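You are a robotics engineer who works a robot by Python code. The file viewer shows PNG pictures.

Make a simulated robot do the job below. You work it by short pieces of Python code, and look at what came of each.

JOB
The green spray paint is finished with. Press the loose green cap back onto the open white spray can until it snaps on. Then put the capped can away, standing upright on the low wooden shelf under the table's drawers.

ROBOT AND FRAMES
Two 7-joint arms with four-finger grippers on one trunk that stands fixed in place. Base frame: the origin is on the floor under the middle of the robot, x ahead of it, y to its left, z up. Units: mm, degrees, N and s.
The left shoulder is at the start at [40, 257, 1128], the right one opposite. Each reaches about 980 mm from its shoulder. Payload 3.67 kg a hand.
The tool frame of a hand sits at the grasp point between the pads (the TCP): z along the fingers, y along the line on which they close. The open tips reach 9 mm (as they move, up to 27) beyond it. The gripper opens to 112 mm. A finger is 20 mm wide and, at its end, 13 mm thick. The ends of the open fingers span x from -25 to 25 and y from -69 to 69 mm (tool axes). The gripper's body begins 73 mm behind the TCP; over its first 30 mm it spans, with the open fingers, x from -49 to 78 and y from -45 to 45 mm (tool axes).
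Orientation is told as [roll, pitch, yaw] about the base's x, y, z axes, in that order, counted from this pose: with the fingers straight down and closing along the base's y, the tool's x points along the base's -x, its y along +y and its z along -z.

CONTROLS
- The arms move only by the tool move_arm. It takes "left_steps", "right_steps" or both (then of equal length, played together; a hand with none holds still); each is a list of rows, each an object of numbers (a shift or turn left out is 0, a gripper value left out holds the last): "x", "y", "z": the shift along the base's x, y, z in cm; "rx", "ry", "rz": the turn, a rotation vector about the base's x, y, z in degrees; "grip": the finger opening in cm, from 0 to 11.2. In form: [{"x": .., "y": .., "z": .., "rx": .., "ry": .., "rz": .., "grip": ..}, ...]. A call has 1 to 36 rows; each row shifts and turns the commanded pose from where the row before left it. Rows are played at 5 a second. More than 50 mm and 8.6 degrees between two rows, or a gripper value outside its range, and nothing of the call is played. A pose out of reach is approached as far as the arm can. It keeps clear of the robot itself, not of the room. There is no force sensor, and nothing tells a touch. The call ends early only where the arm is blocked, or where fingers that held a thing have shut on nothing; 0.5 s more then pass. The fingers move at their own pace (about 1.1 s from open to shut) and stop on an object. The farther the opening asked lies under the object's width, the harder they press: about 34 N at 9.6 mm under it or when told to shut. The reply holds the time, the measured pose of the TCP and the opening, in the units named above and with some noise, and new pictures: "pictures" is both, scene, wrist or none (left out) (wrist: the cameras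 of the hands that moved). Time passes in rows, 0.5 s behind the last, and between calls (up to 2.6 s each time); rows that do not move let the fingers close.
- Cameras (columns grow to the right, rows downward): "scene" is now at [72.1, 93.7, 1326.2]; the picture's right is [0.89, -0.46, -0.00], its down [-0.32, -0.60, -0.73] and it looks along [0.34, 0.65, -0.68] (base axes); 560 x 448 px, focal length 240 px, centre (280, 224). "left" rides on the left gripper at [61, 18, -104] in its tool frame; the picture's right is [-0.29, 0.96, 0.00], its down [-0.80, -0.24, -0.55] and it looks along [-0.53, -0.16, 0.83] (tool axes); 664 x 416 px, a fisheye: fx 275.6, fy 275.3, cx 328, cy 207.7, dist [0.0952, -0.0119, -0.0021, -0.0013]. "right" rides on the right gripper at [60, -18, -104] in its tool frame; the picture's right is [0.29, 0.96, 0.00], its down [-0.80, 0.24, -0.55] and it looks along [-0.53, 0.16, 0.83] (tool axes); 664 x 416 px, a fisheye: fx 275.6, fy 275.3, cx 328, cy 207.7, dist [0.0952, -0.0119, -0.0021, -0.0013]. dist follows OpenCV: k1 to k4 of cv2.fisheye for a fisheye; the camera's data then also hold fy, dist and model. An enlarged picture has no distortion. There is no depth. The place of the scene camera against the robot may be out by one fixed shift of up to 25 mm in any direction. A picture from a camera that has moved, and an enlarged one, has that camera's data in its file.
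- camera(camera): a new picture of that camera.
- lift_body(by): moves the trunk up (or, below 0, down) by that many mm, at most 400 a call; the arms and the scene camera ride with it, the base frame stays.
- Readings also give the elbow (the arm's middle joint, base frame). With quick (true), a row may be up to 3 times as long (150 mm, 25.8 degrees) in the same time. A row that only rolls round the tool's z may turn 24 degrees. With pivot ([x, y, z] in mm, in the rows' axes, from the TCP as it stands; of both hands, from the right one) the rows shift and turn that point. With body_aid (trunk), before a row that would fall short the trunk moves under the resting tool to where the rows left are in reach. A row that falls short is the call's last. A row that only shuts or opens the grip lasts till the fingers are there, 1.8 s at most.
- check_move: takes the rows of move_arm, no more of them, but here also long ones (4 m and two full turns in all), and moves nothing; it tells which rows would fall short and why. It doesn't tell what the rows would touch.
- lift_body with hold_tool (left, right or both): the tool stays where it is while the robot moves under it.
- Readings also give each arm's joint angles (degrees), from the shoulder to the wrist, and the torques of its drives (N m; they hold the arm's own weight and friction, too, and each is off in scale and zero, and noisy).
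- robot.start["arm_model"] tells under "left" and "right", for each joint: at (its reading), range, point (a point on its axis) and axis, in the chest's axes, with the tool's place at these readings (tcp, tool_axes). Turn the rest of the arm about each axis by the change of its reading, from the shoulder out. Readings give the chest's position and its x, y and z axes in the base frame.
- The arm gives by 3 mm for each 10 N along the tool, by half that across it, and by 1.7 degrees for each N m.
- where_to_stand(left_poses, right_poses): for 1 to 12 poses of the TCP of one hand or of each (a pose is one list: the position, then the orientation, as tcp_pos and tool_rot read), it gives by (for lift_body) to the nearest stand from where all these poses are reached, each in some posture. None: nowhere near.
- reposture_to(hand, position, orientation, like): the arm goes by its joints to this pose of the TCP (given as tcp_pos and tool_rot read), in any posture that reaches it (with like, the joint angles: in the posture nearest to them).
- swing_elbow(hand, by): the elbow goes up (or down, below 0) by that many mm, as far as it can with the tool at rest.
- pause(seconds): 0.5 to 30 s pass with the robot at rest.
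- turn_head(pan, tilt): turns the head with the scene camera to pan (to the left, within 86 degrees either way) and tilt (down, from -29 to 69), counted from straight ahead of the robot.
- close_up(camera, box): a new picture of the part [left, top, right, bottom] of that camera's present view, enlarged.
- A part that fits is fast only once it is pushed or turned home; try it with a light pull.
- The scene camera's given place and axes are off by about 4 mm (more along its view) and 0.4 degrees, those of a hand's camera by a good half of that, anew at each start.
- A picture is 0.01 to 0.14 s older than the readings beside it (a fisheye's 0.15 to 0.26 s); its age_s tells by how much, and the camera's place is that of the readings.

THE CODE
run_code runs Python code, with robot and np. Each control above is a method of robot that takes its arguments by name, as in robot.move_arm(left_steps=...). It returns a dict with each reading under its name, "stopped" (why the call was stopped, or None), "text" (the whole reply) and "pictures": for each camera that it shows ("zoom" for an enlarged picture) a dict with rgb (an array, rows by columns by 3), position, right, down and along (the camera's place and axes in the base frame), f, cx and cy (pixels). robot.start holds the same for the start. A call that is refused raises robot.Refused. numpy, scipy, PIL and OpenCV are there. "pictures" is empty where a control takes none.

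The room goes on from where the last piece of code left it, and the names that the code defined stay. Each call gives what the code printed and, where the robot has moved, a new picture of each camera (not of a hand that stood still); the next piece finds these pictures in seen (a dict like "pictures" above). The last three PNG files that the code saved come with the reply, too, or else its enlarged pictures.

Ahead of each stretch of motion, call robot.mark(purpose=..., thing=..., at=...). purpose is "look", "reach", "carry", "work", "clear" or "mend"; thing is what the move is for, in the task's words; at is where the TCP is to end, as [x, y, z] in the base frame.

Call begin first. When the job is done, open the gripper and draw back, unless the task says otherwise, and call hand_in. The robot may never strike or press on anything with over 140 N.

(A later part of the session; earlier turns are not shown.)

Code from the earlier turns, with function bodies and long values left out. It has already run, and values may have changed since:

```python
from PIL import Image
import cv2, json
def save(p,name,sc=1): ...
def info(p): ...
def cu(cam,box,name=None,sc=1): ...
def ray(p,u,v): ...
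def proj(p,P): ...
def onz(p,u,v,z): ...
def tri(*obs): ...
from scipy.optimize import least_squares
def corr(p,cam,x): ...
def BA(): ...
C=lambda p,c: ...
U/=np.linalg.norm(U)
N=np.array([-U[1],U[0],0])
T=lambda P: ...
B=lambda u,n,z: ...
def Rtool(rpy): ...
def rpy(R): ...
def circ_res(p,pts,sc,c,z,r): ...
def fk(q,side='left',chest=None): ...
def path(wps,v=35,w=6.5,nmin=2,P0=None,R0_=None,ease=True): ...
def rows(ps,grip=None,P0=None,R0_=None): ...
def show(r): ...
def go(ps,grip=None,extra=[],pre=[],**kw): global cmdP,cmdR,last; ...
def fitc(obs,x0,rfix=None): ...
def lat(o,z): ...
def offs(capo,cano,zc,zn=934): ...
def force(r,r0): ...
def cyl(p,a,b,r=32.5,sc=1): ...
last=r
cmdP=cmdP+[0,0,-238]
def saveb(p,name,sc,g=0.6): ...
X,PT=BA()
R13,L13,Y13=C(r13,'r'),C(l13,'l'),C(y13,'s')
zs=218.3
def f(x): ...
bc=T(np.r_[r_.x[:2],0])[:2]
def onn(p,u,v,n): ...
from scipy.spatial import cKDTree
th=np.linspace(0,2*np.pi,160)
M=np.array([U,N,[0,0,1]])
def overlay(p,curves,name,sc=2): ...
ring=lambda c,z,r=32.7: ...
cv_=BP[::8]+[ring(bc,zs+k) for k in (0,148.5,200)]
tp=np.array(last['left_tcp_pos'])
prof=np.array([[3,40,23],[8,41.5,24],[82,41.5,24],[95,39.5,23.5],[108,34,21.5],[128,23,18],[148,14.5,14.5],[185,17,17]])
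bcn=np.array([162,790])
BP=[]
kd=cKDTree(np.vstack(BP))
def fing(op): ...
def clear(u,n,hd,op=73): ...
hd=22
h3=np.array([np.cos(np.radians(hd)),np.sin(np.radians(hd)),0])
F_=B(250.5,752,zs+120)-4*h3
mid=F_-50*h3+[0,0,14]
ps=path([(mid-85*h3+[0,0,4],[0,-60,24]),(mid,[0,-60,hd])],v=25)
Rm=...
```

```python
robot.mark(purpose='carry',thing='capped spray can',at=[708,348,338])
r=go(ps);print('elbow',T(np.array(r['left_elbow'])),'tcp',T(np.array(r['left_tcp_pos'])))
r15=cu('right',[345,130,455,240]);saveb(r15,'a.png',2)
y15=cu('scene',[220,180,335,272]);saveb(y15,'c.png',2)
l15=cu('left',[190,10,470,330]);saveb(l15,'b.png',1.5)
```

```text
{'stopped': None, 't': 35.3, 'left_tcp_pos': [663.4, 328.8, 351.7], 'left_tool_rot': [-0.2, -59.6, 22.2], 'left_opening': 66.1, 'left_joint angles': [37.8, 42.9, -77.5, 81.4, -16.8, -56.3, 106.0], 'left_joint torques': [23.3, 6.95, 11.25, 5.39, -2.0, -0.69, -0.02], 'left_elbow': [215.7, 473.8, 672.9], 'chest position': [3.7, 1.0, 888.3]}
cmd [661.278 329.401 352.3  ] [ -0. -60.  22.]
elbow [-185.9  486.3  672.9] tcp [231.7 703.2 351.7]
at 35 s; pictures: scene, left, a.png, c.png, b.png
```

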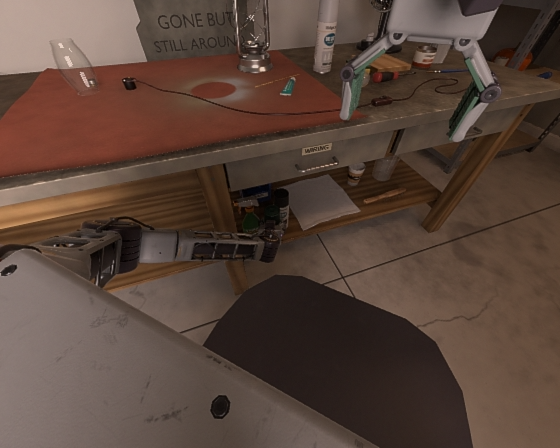

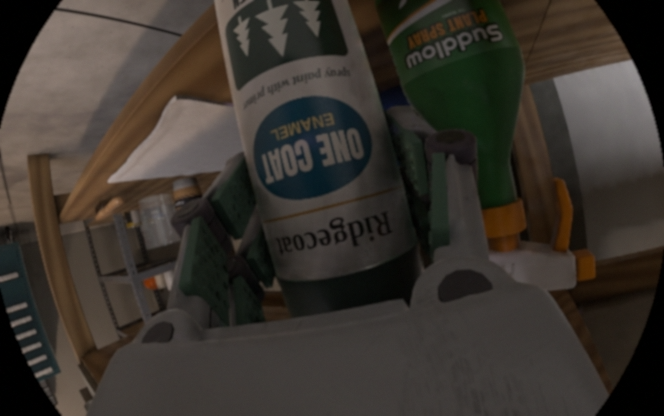

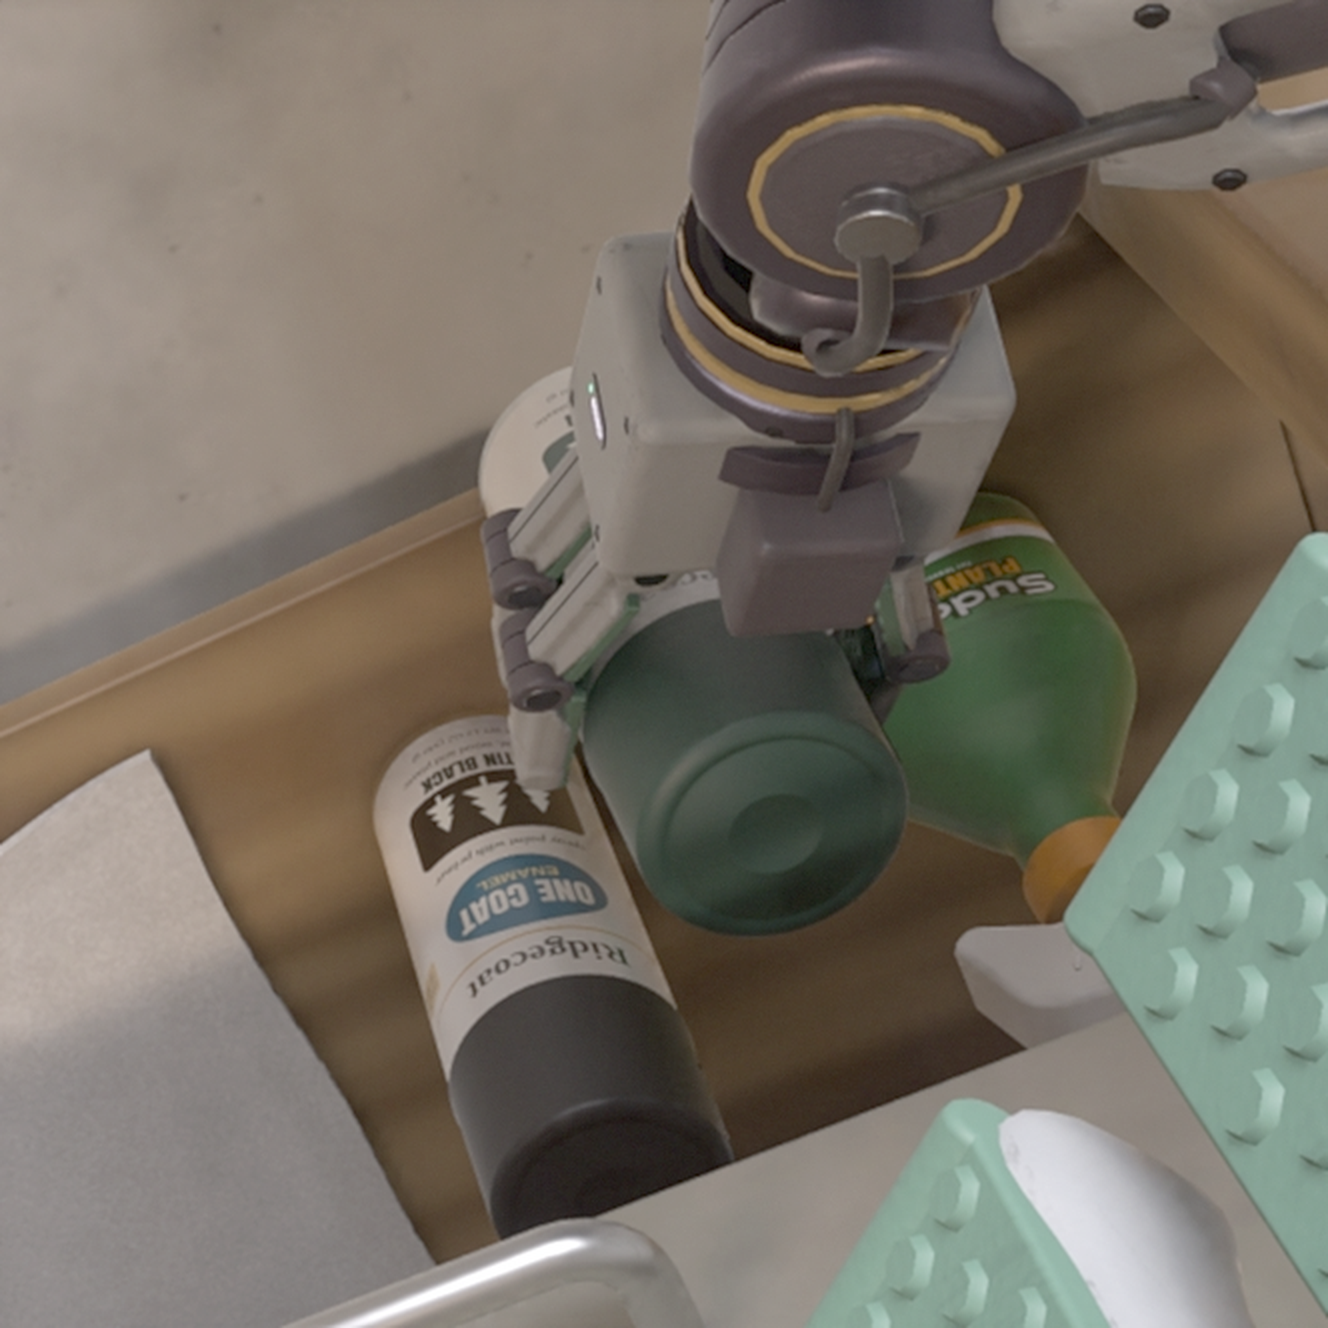

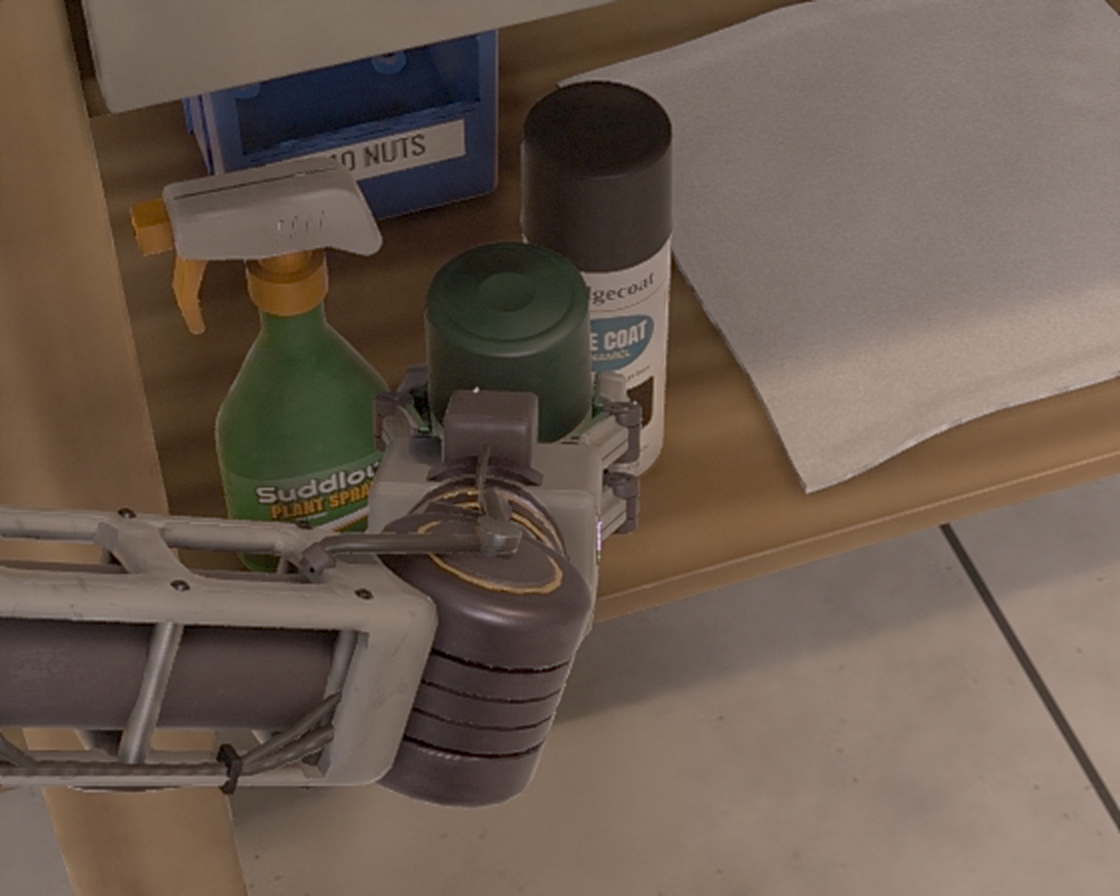

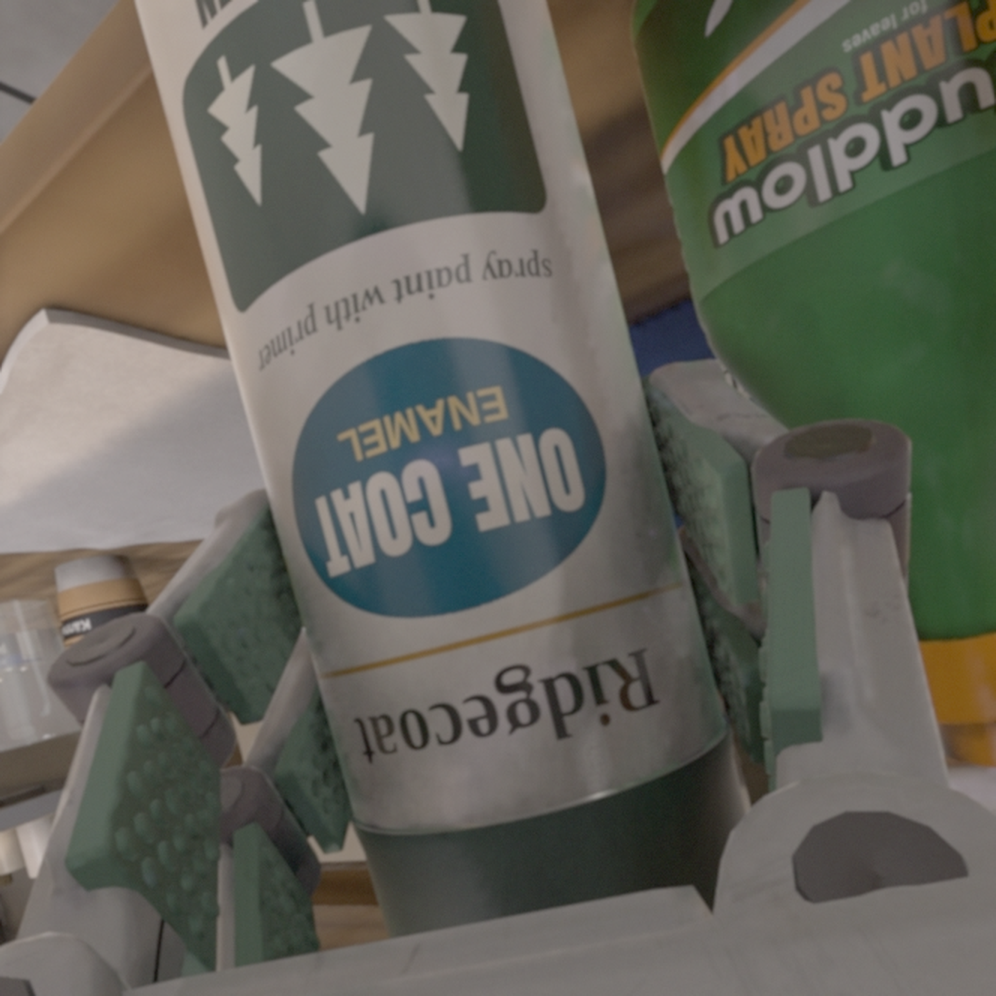

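```python
R15,Y15,L15=C(r15,'r'),C(y15,'s'),C(l15,'l')
P,e=tri((R15,779/2,833/2),(Y15,506/2,292/2));print('my cap',T(P),e, T(onz(R15,779/2,833/2,351.7+80)),T(onz(Y15,506/2,292/2,351.7+80)))
print('black cap',T(onz(Y15,598/2,127/2,zs+200)),T(onz(R15,615/2,1200/2,zs+200)))
r_=least_squares(lambda x:circ_res(R15,[(450,1068),(480,1020),(530,986),(590,974),(640,984),(672,1008)],2,x,zs+148.5,32.9),[785,348]);print('black by right',T(np.r_[r_.x,0]))
r_=least_squares(lambda x:circ_res(R15,[(582,720),(600,672),(650,622),(718,600)],2,x,351.7+28.5,32.9),[665,330]);print('mine by right',T(np.r_[r_.x,0]))
r_=least_squares(lambda x:circ_res(R15,[(479,470),(495,422),(530,385),(570,368)],2,x,351.7-117,32.5),[665,330]);print('my bottom by right',T(np.r_[r_.x,0]))
n1=np.cross(ray(L15,135/1.5,0)[1],ray(L15,353/1.5,815/1.5)[1]);n2=np.cross(ray(L15,547/1.5,0)[1],ray(L15,724/1.5,715/1.5)[1])
a=np.cross(n1,n2);a/=a[2];print('tilt',np.degrees(a[:2]), T(np.r_[cyl(L15,(243,405),(636,360),32.4,1.5),0]))
print('cloth by left',T(onz(L15,47/1.5,322/1.5,220.9)),tri((L15,47/1.5,322/1.5),(R15,150/2,751/2)))
cv_=BP[::16];overlay(L15,cv_,'a.png',1.5)
```

```text
my cap [230.6 701.9 441. ] [0.5, 0.5] [230.5 708.  431.7] [233.1 711.5 431.7]
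black cap [304.5 805.4 418.3] [303.3 806.9 418.3]
black by right [303.1 802.7   0. ]
mine by right [232.3 703.9   0. ]
my bottom by right [232.5 702.6   0. ]
tilt [-0.235  0.319] [233.9 704.4   0. ]
cloth by left [400.1 743.3 220.9] (array([793.624, 240.599, 228.908]), [0.3, 0.3])
at 35 s; pictures: a.png
```

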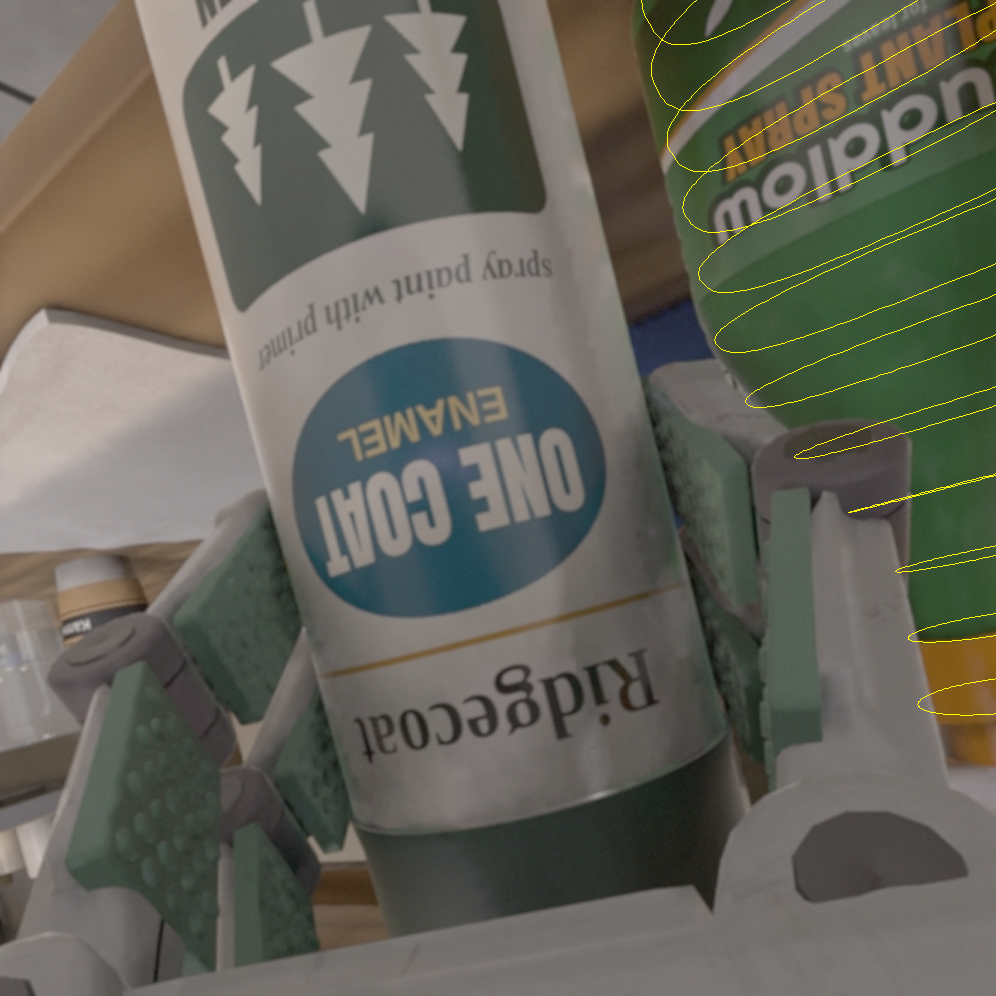

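```python
hov=last
tgt=cmdP+18*U+47*N
robot.mark(purpose='carry',thing='capped spray can',at=[float(round(tgt[0])),float(round(tgt[1])),339])
r=go(path([(tgt+[0,0,-2]-3*h3,[0,-60,hd]),(np.r_[tgt[:2],339.],[0,-60,hd])],v=9))
print('elbow',T(np.array(r['left_elbow'])),'tcp',T(np.array(r['left_tcp_pos'])),force(r,hov))
r16=cu('right',[345,130,455,240]);saveb(r16,'a.png',2)
y16=cu('scene',[220,180,335,272]);saveb(y16,'c.png',2)
l16=cu('left',[190,0,400,80]);saveb(l16,'b.png',1.5)
```

```text
{'stopped': None, 't': 37.6, 'left_tcp_pos': [707.7, 347.9, 339.4], 'left_tool_rot': [0.1, -59.9, 21.9], 'left_opening': 66.1, 'left_joint angles': [40.6, 38.2, -77.1, 69.5, -16.2, -49.2, 105.6], 'left_joint torques': [21.22, 5.41, 8.56, 2.4, -0.72, -0.11, -0.02], 'left_elbow': [236.7, 447.9, 671.5], 'chest position': [3.3, 0.6, 888.6]}
cmd [707.383 349.584 339.   ] [ -0. -60.  22.]
elbow [-152.7  483.   671.5] tcp [249.2 748.2 339.4] [ 13.456   0.596 -15.102]
at 38 s; pictures: scene, left, a.png, c.png, b.png
```

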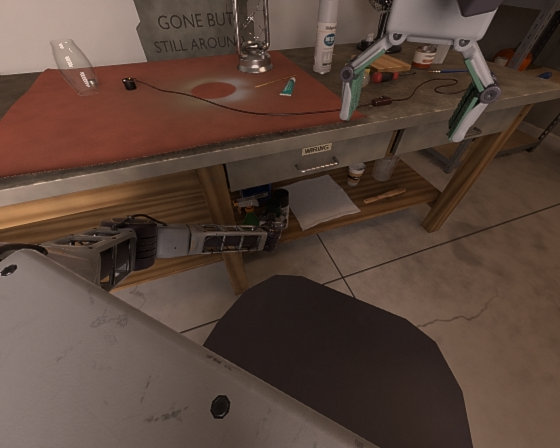

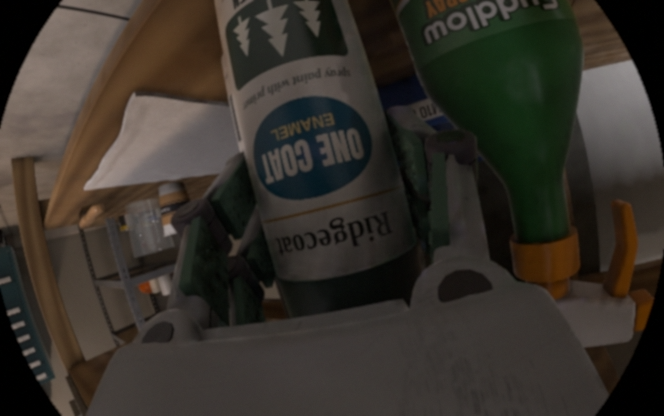

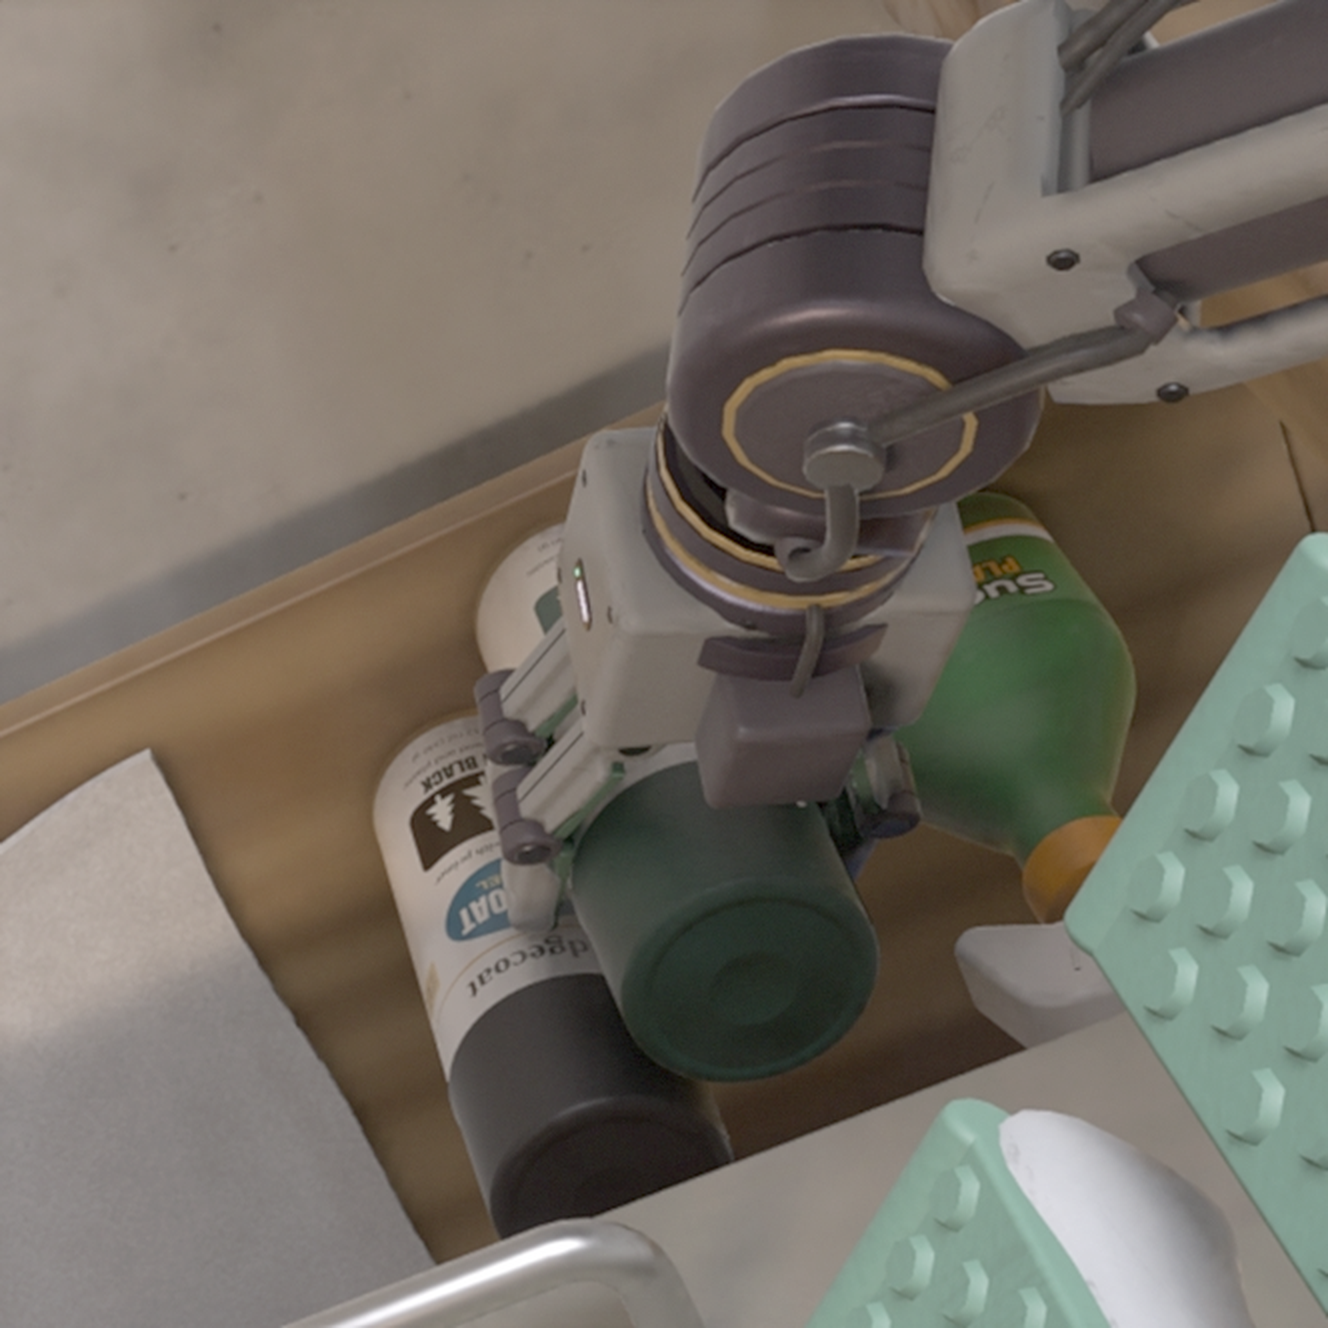

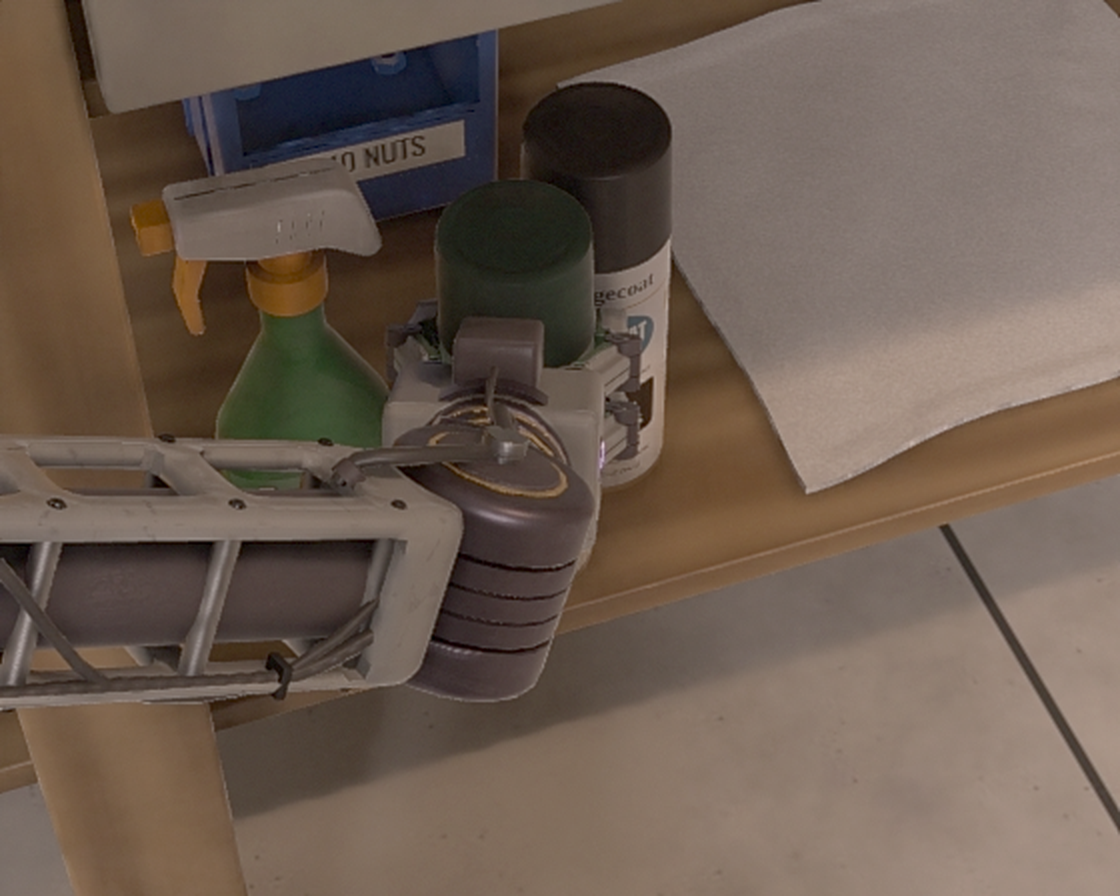

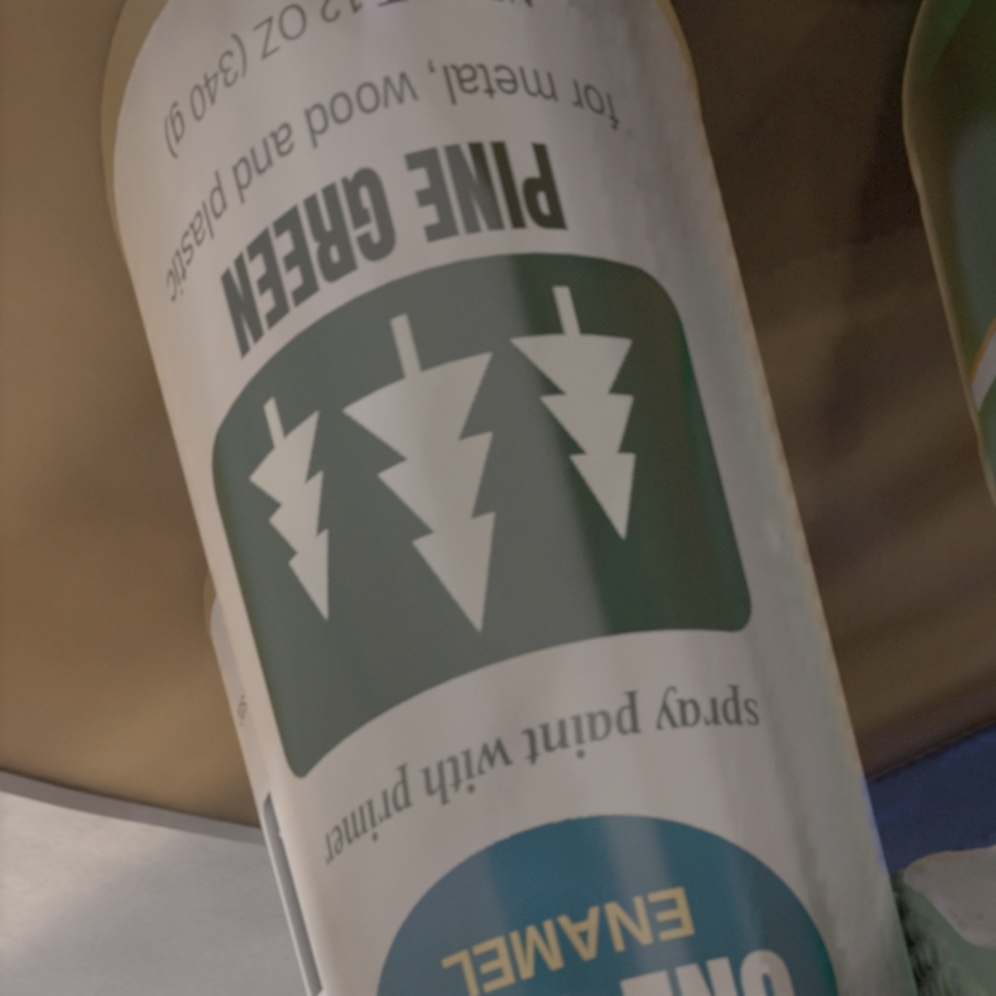

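```python
end=cmdP-150*h3+[0,0,25]
robot.mark(purpose='clear',thing='capped spray can',at=[float(round(v)) for v in end])
r=go([],extra=[{'grip':7.5}])
assert r['left_opening']>72
r=go(path([(cmdP-50*h3+[0,0,6],[0,-60,hd]),(end,[0,-60,hd])],v=18),grip={4:9.0})
r17=cu('right',[345,130,455,240]);saveb(r17,'a.png',2)
y17=cu('scene',[220,180,335,272]);saveb(y17,'c.png',2)
l17=cu('left',[200,20,460,320]);saveb(l17,'b.png',1.5)
```

```text
{'stopped': None, 't': 38.2, 'left_tcp_pos': [707.2, 349.3, 336.7], 'left_tool_rot': [-0.1, -59.8, 22.2], 'left_opening': 75.3, 'left_joint angles': [40.5, 38.0, -77.2, 69.2, -16.4, -49.0, 105.8], 'left_joint torques': [22.93, 5.9, 9.53, 3.47, -1.2, -0.27, -0.05], 'left_elbow': [237.5, 446.6, 669.4], 'chest position': [3.5, 0.8, 888.6]}
cmd [707.383 349.584 339.   ] [ -0. -60.  22.]
{'stopped': None, 't': 41.3, 'left_tcp_pos': [568.6, 291.9, 363.0], 'left_tool_rot': [-0.2, -59.9, 22.2], 'left_opening': 90.5, 'left_joint angles': [31.7, 48.6, -79.3, 98.3, -21.3, -68.2, 108.8], 'left_joint torques': [17.32, 7.38, 9.11, 5.46, -1.26, -0.38, -0.08], 'left_elbow': [182.5, 499.0, 675.2], 'chest position': [3.2, 1.1, 888.6]}
cmd [568.305 293.393 364.   ] [ -0. -60.  22.]
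at 41 s; pictures: scene, left, a.png, c.png, b.png
```

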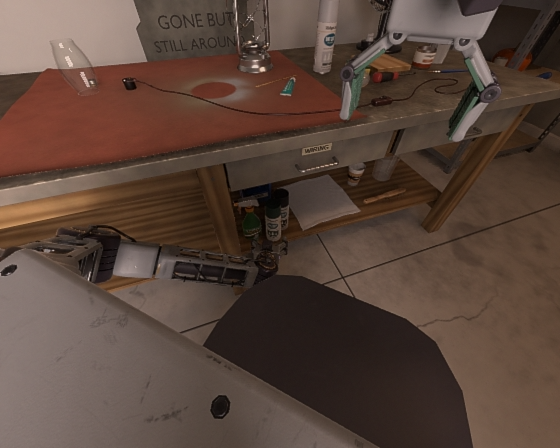

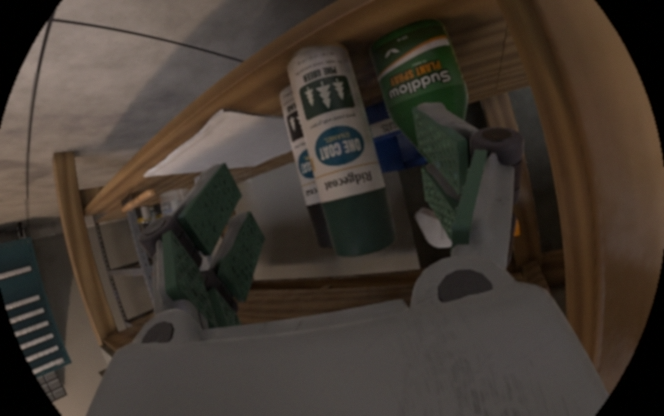

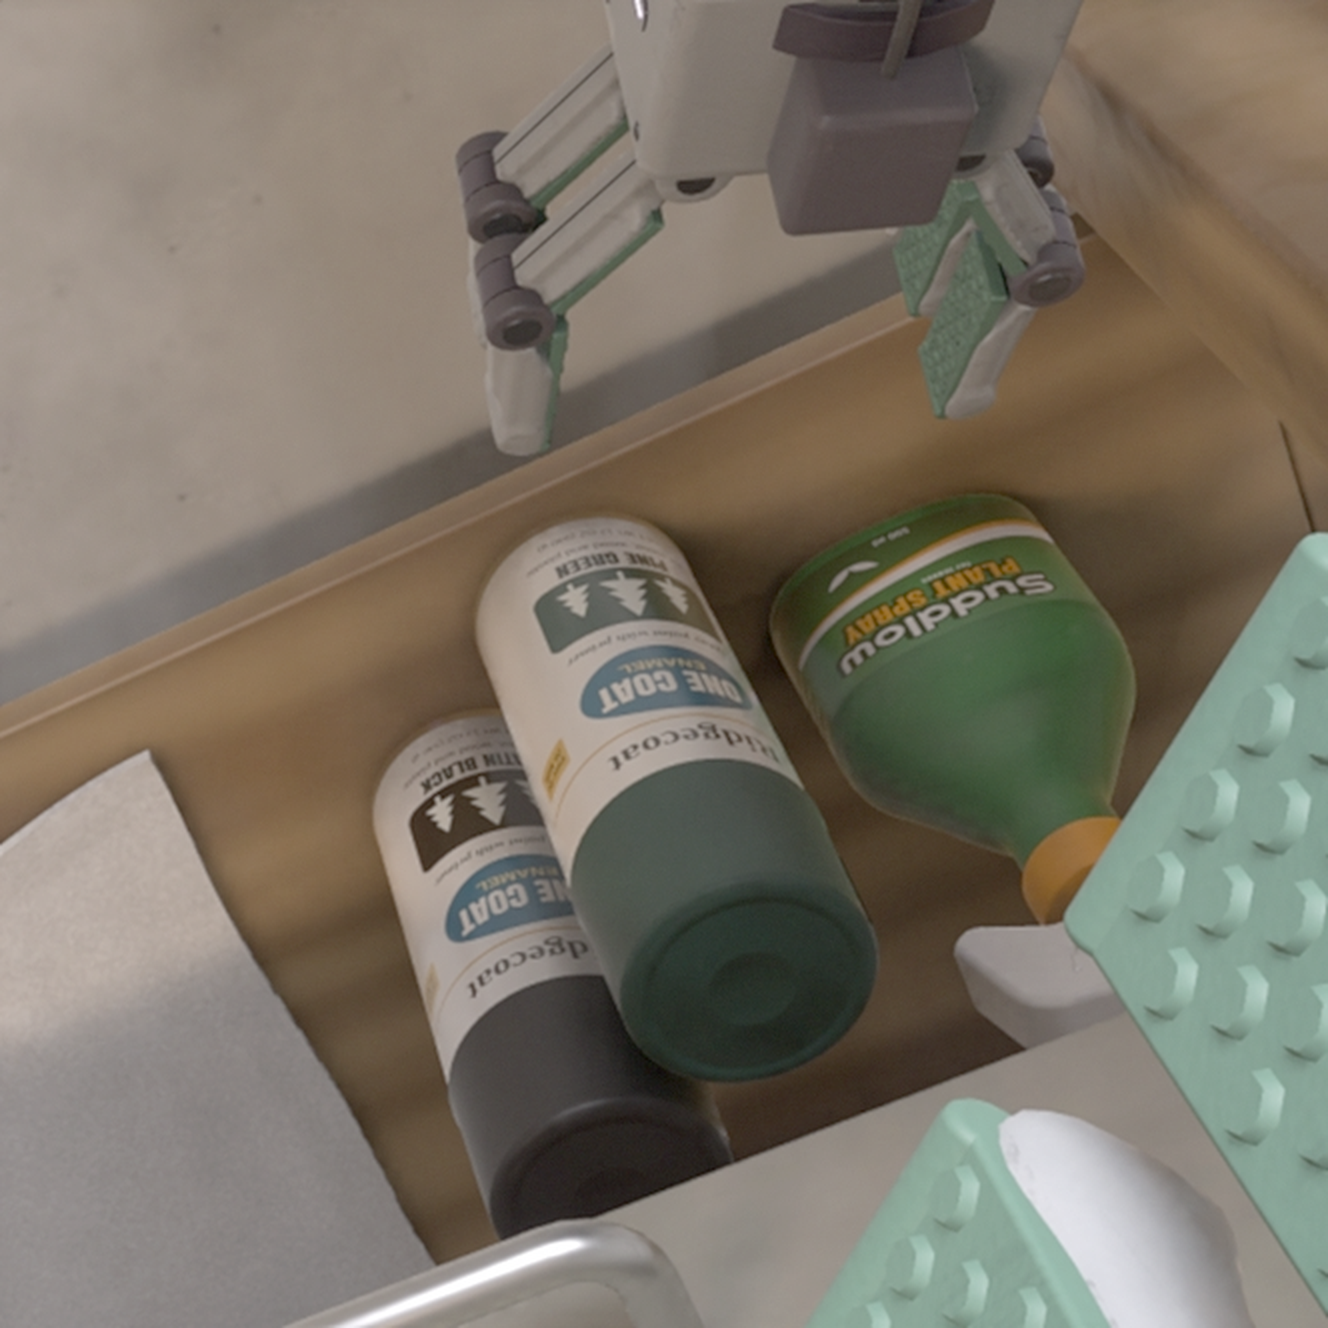

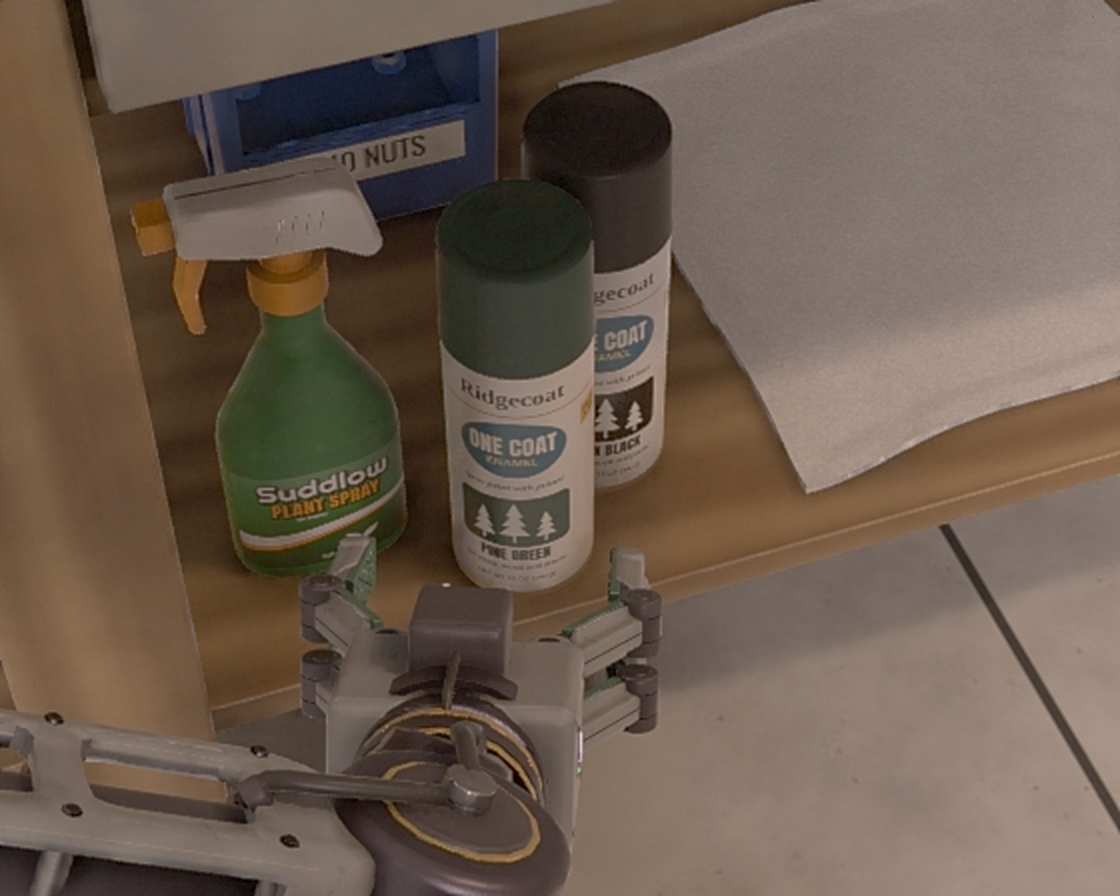

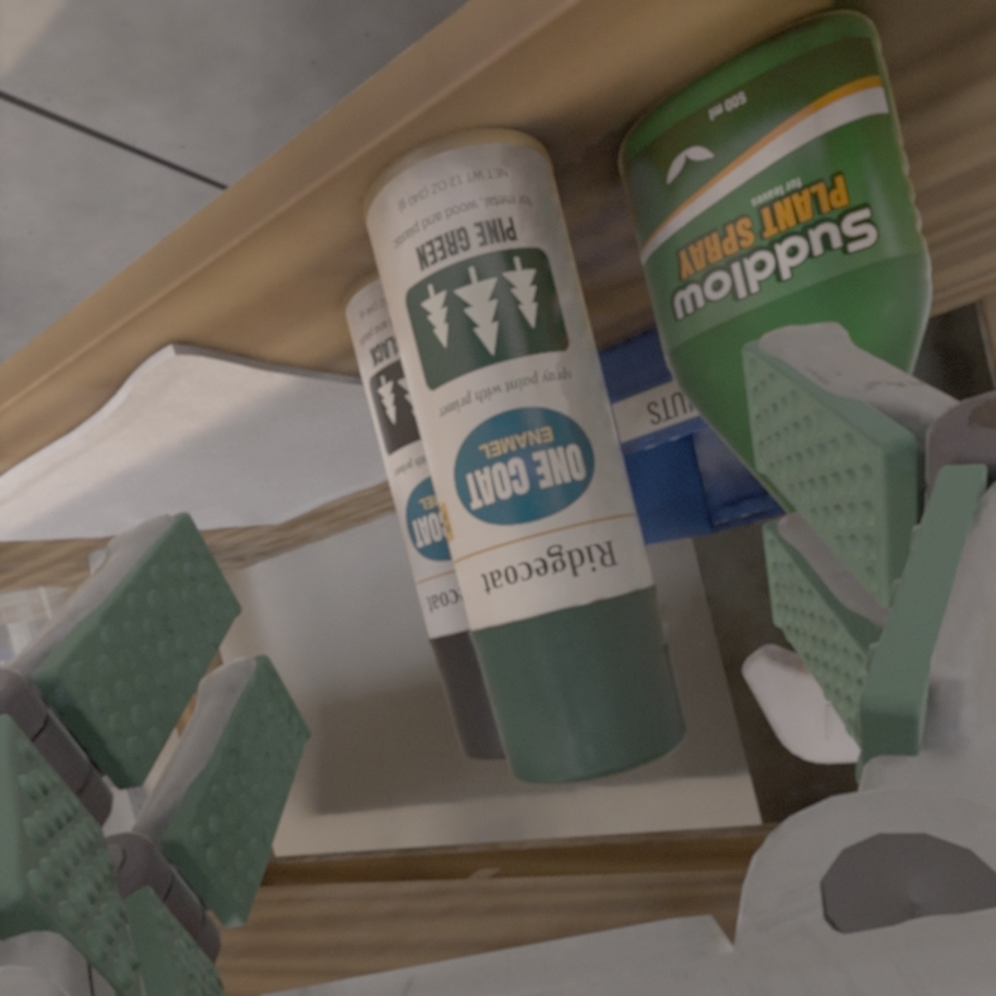

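Request:
hand_in()

```text
Handed in.
```

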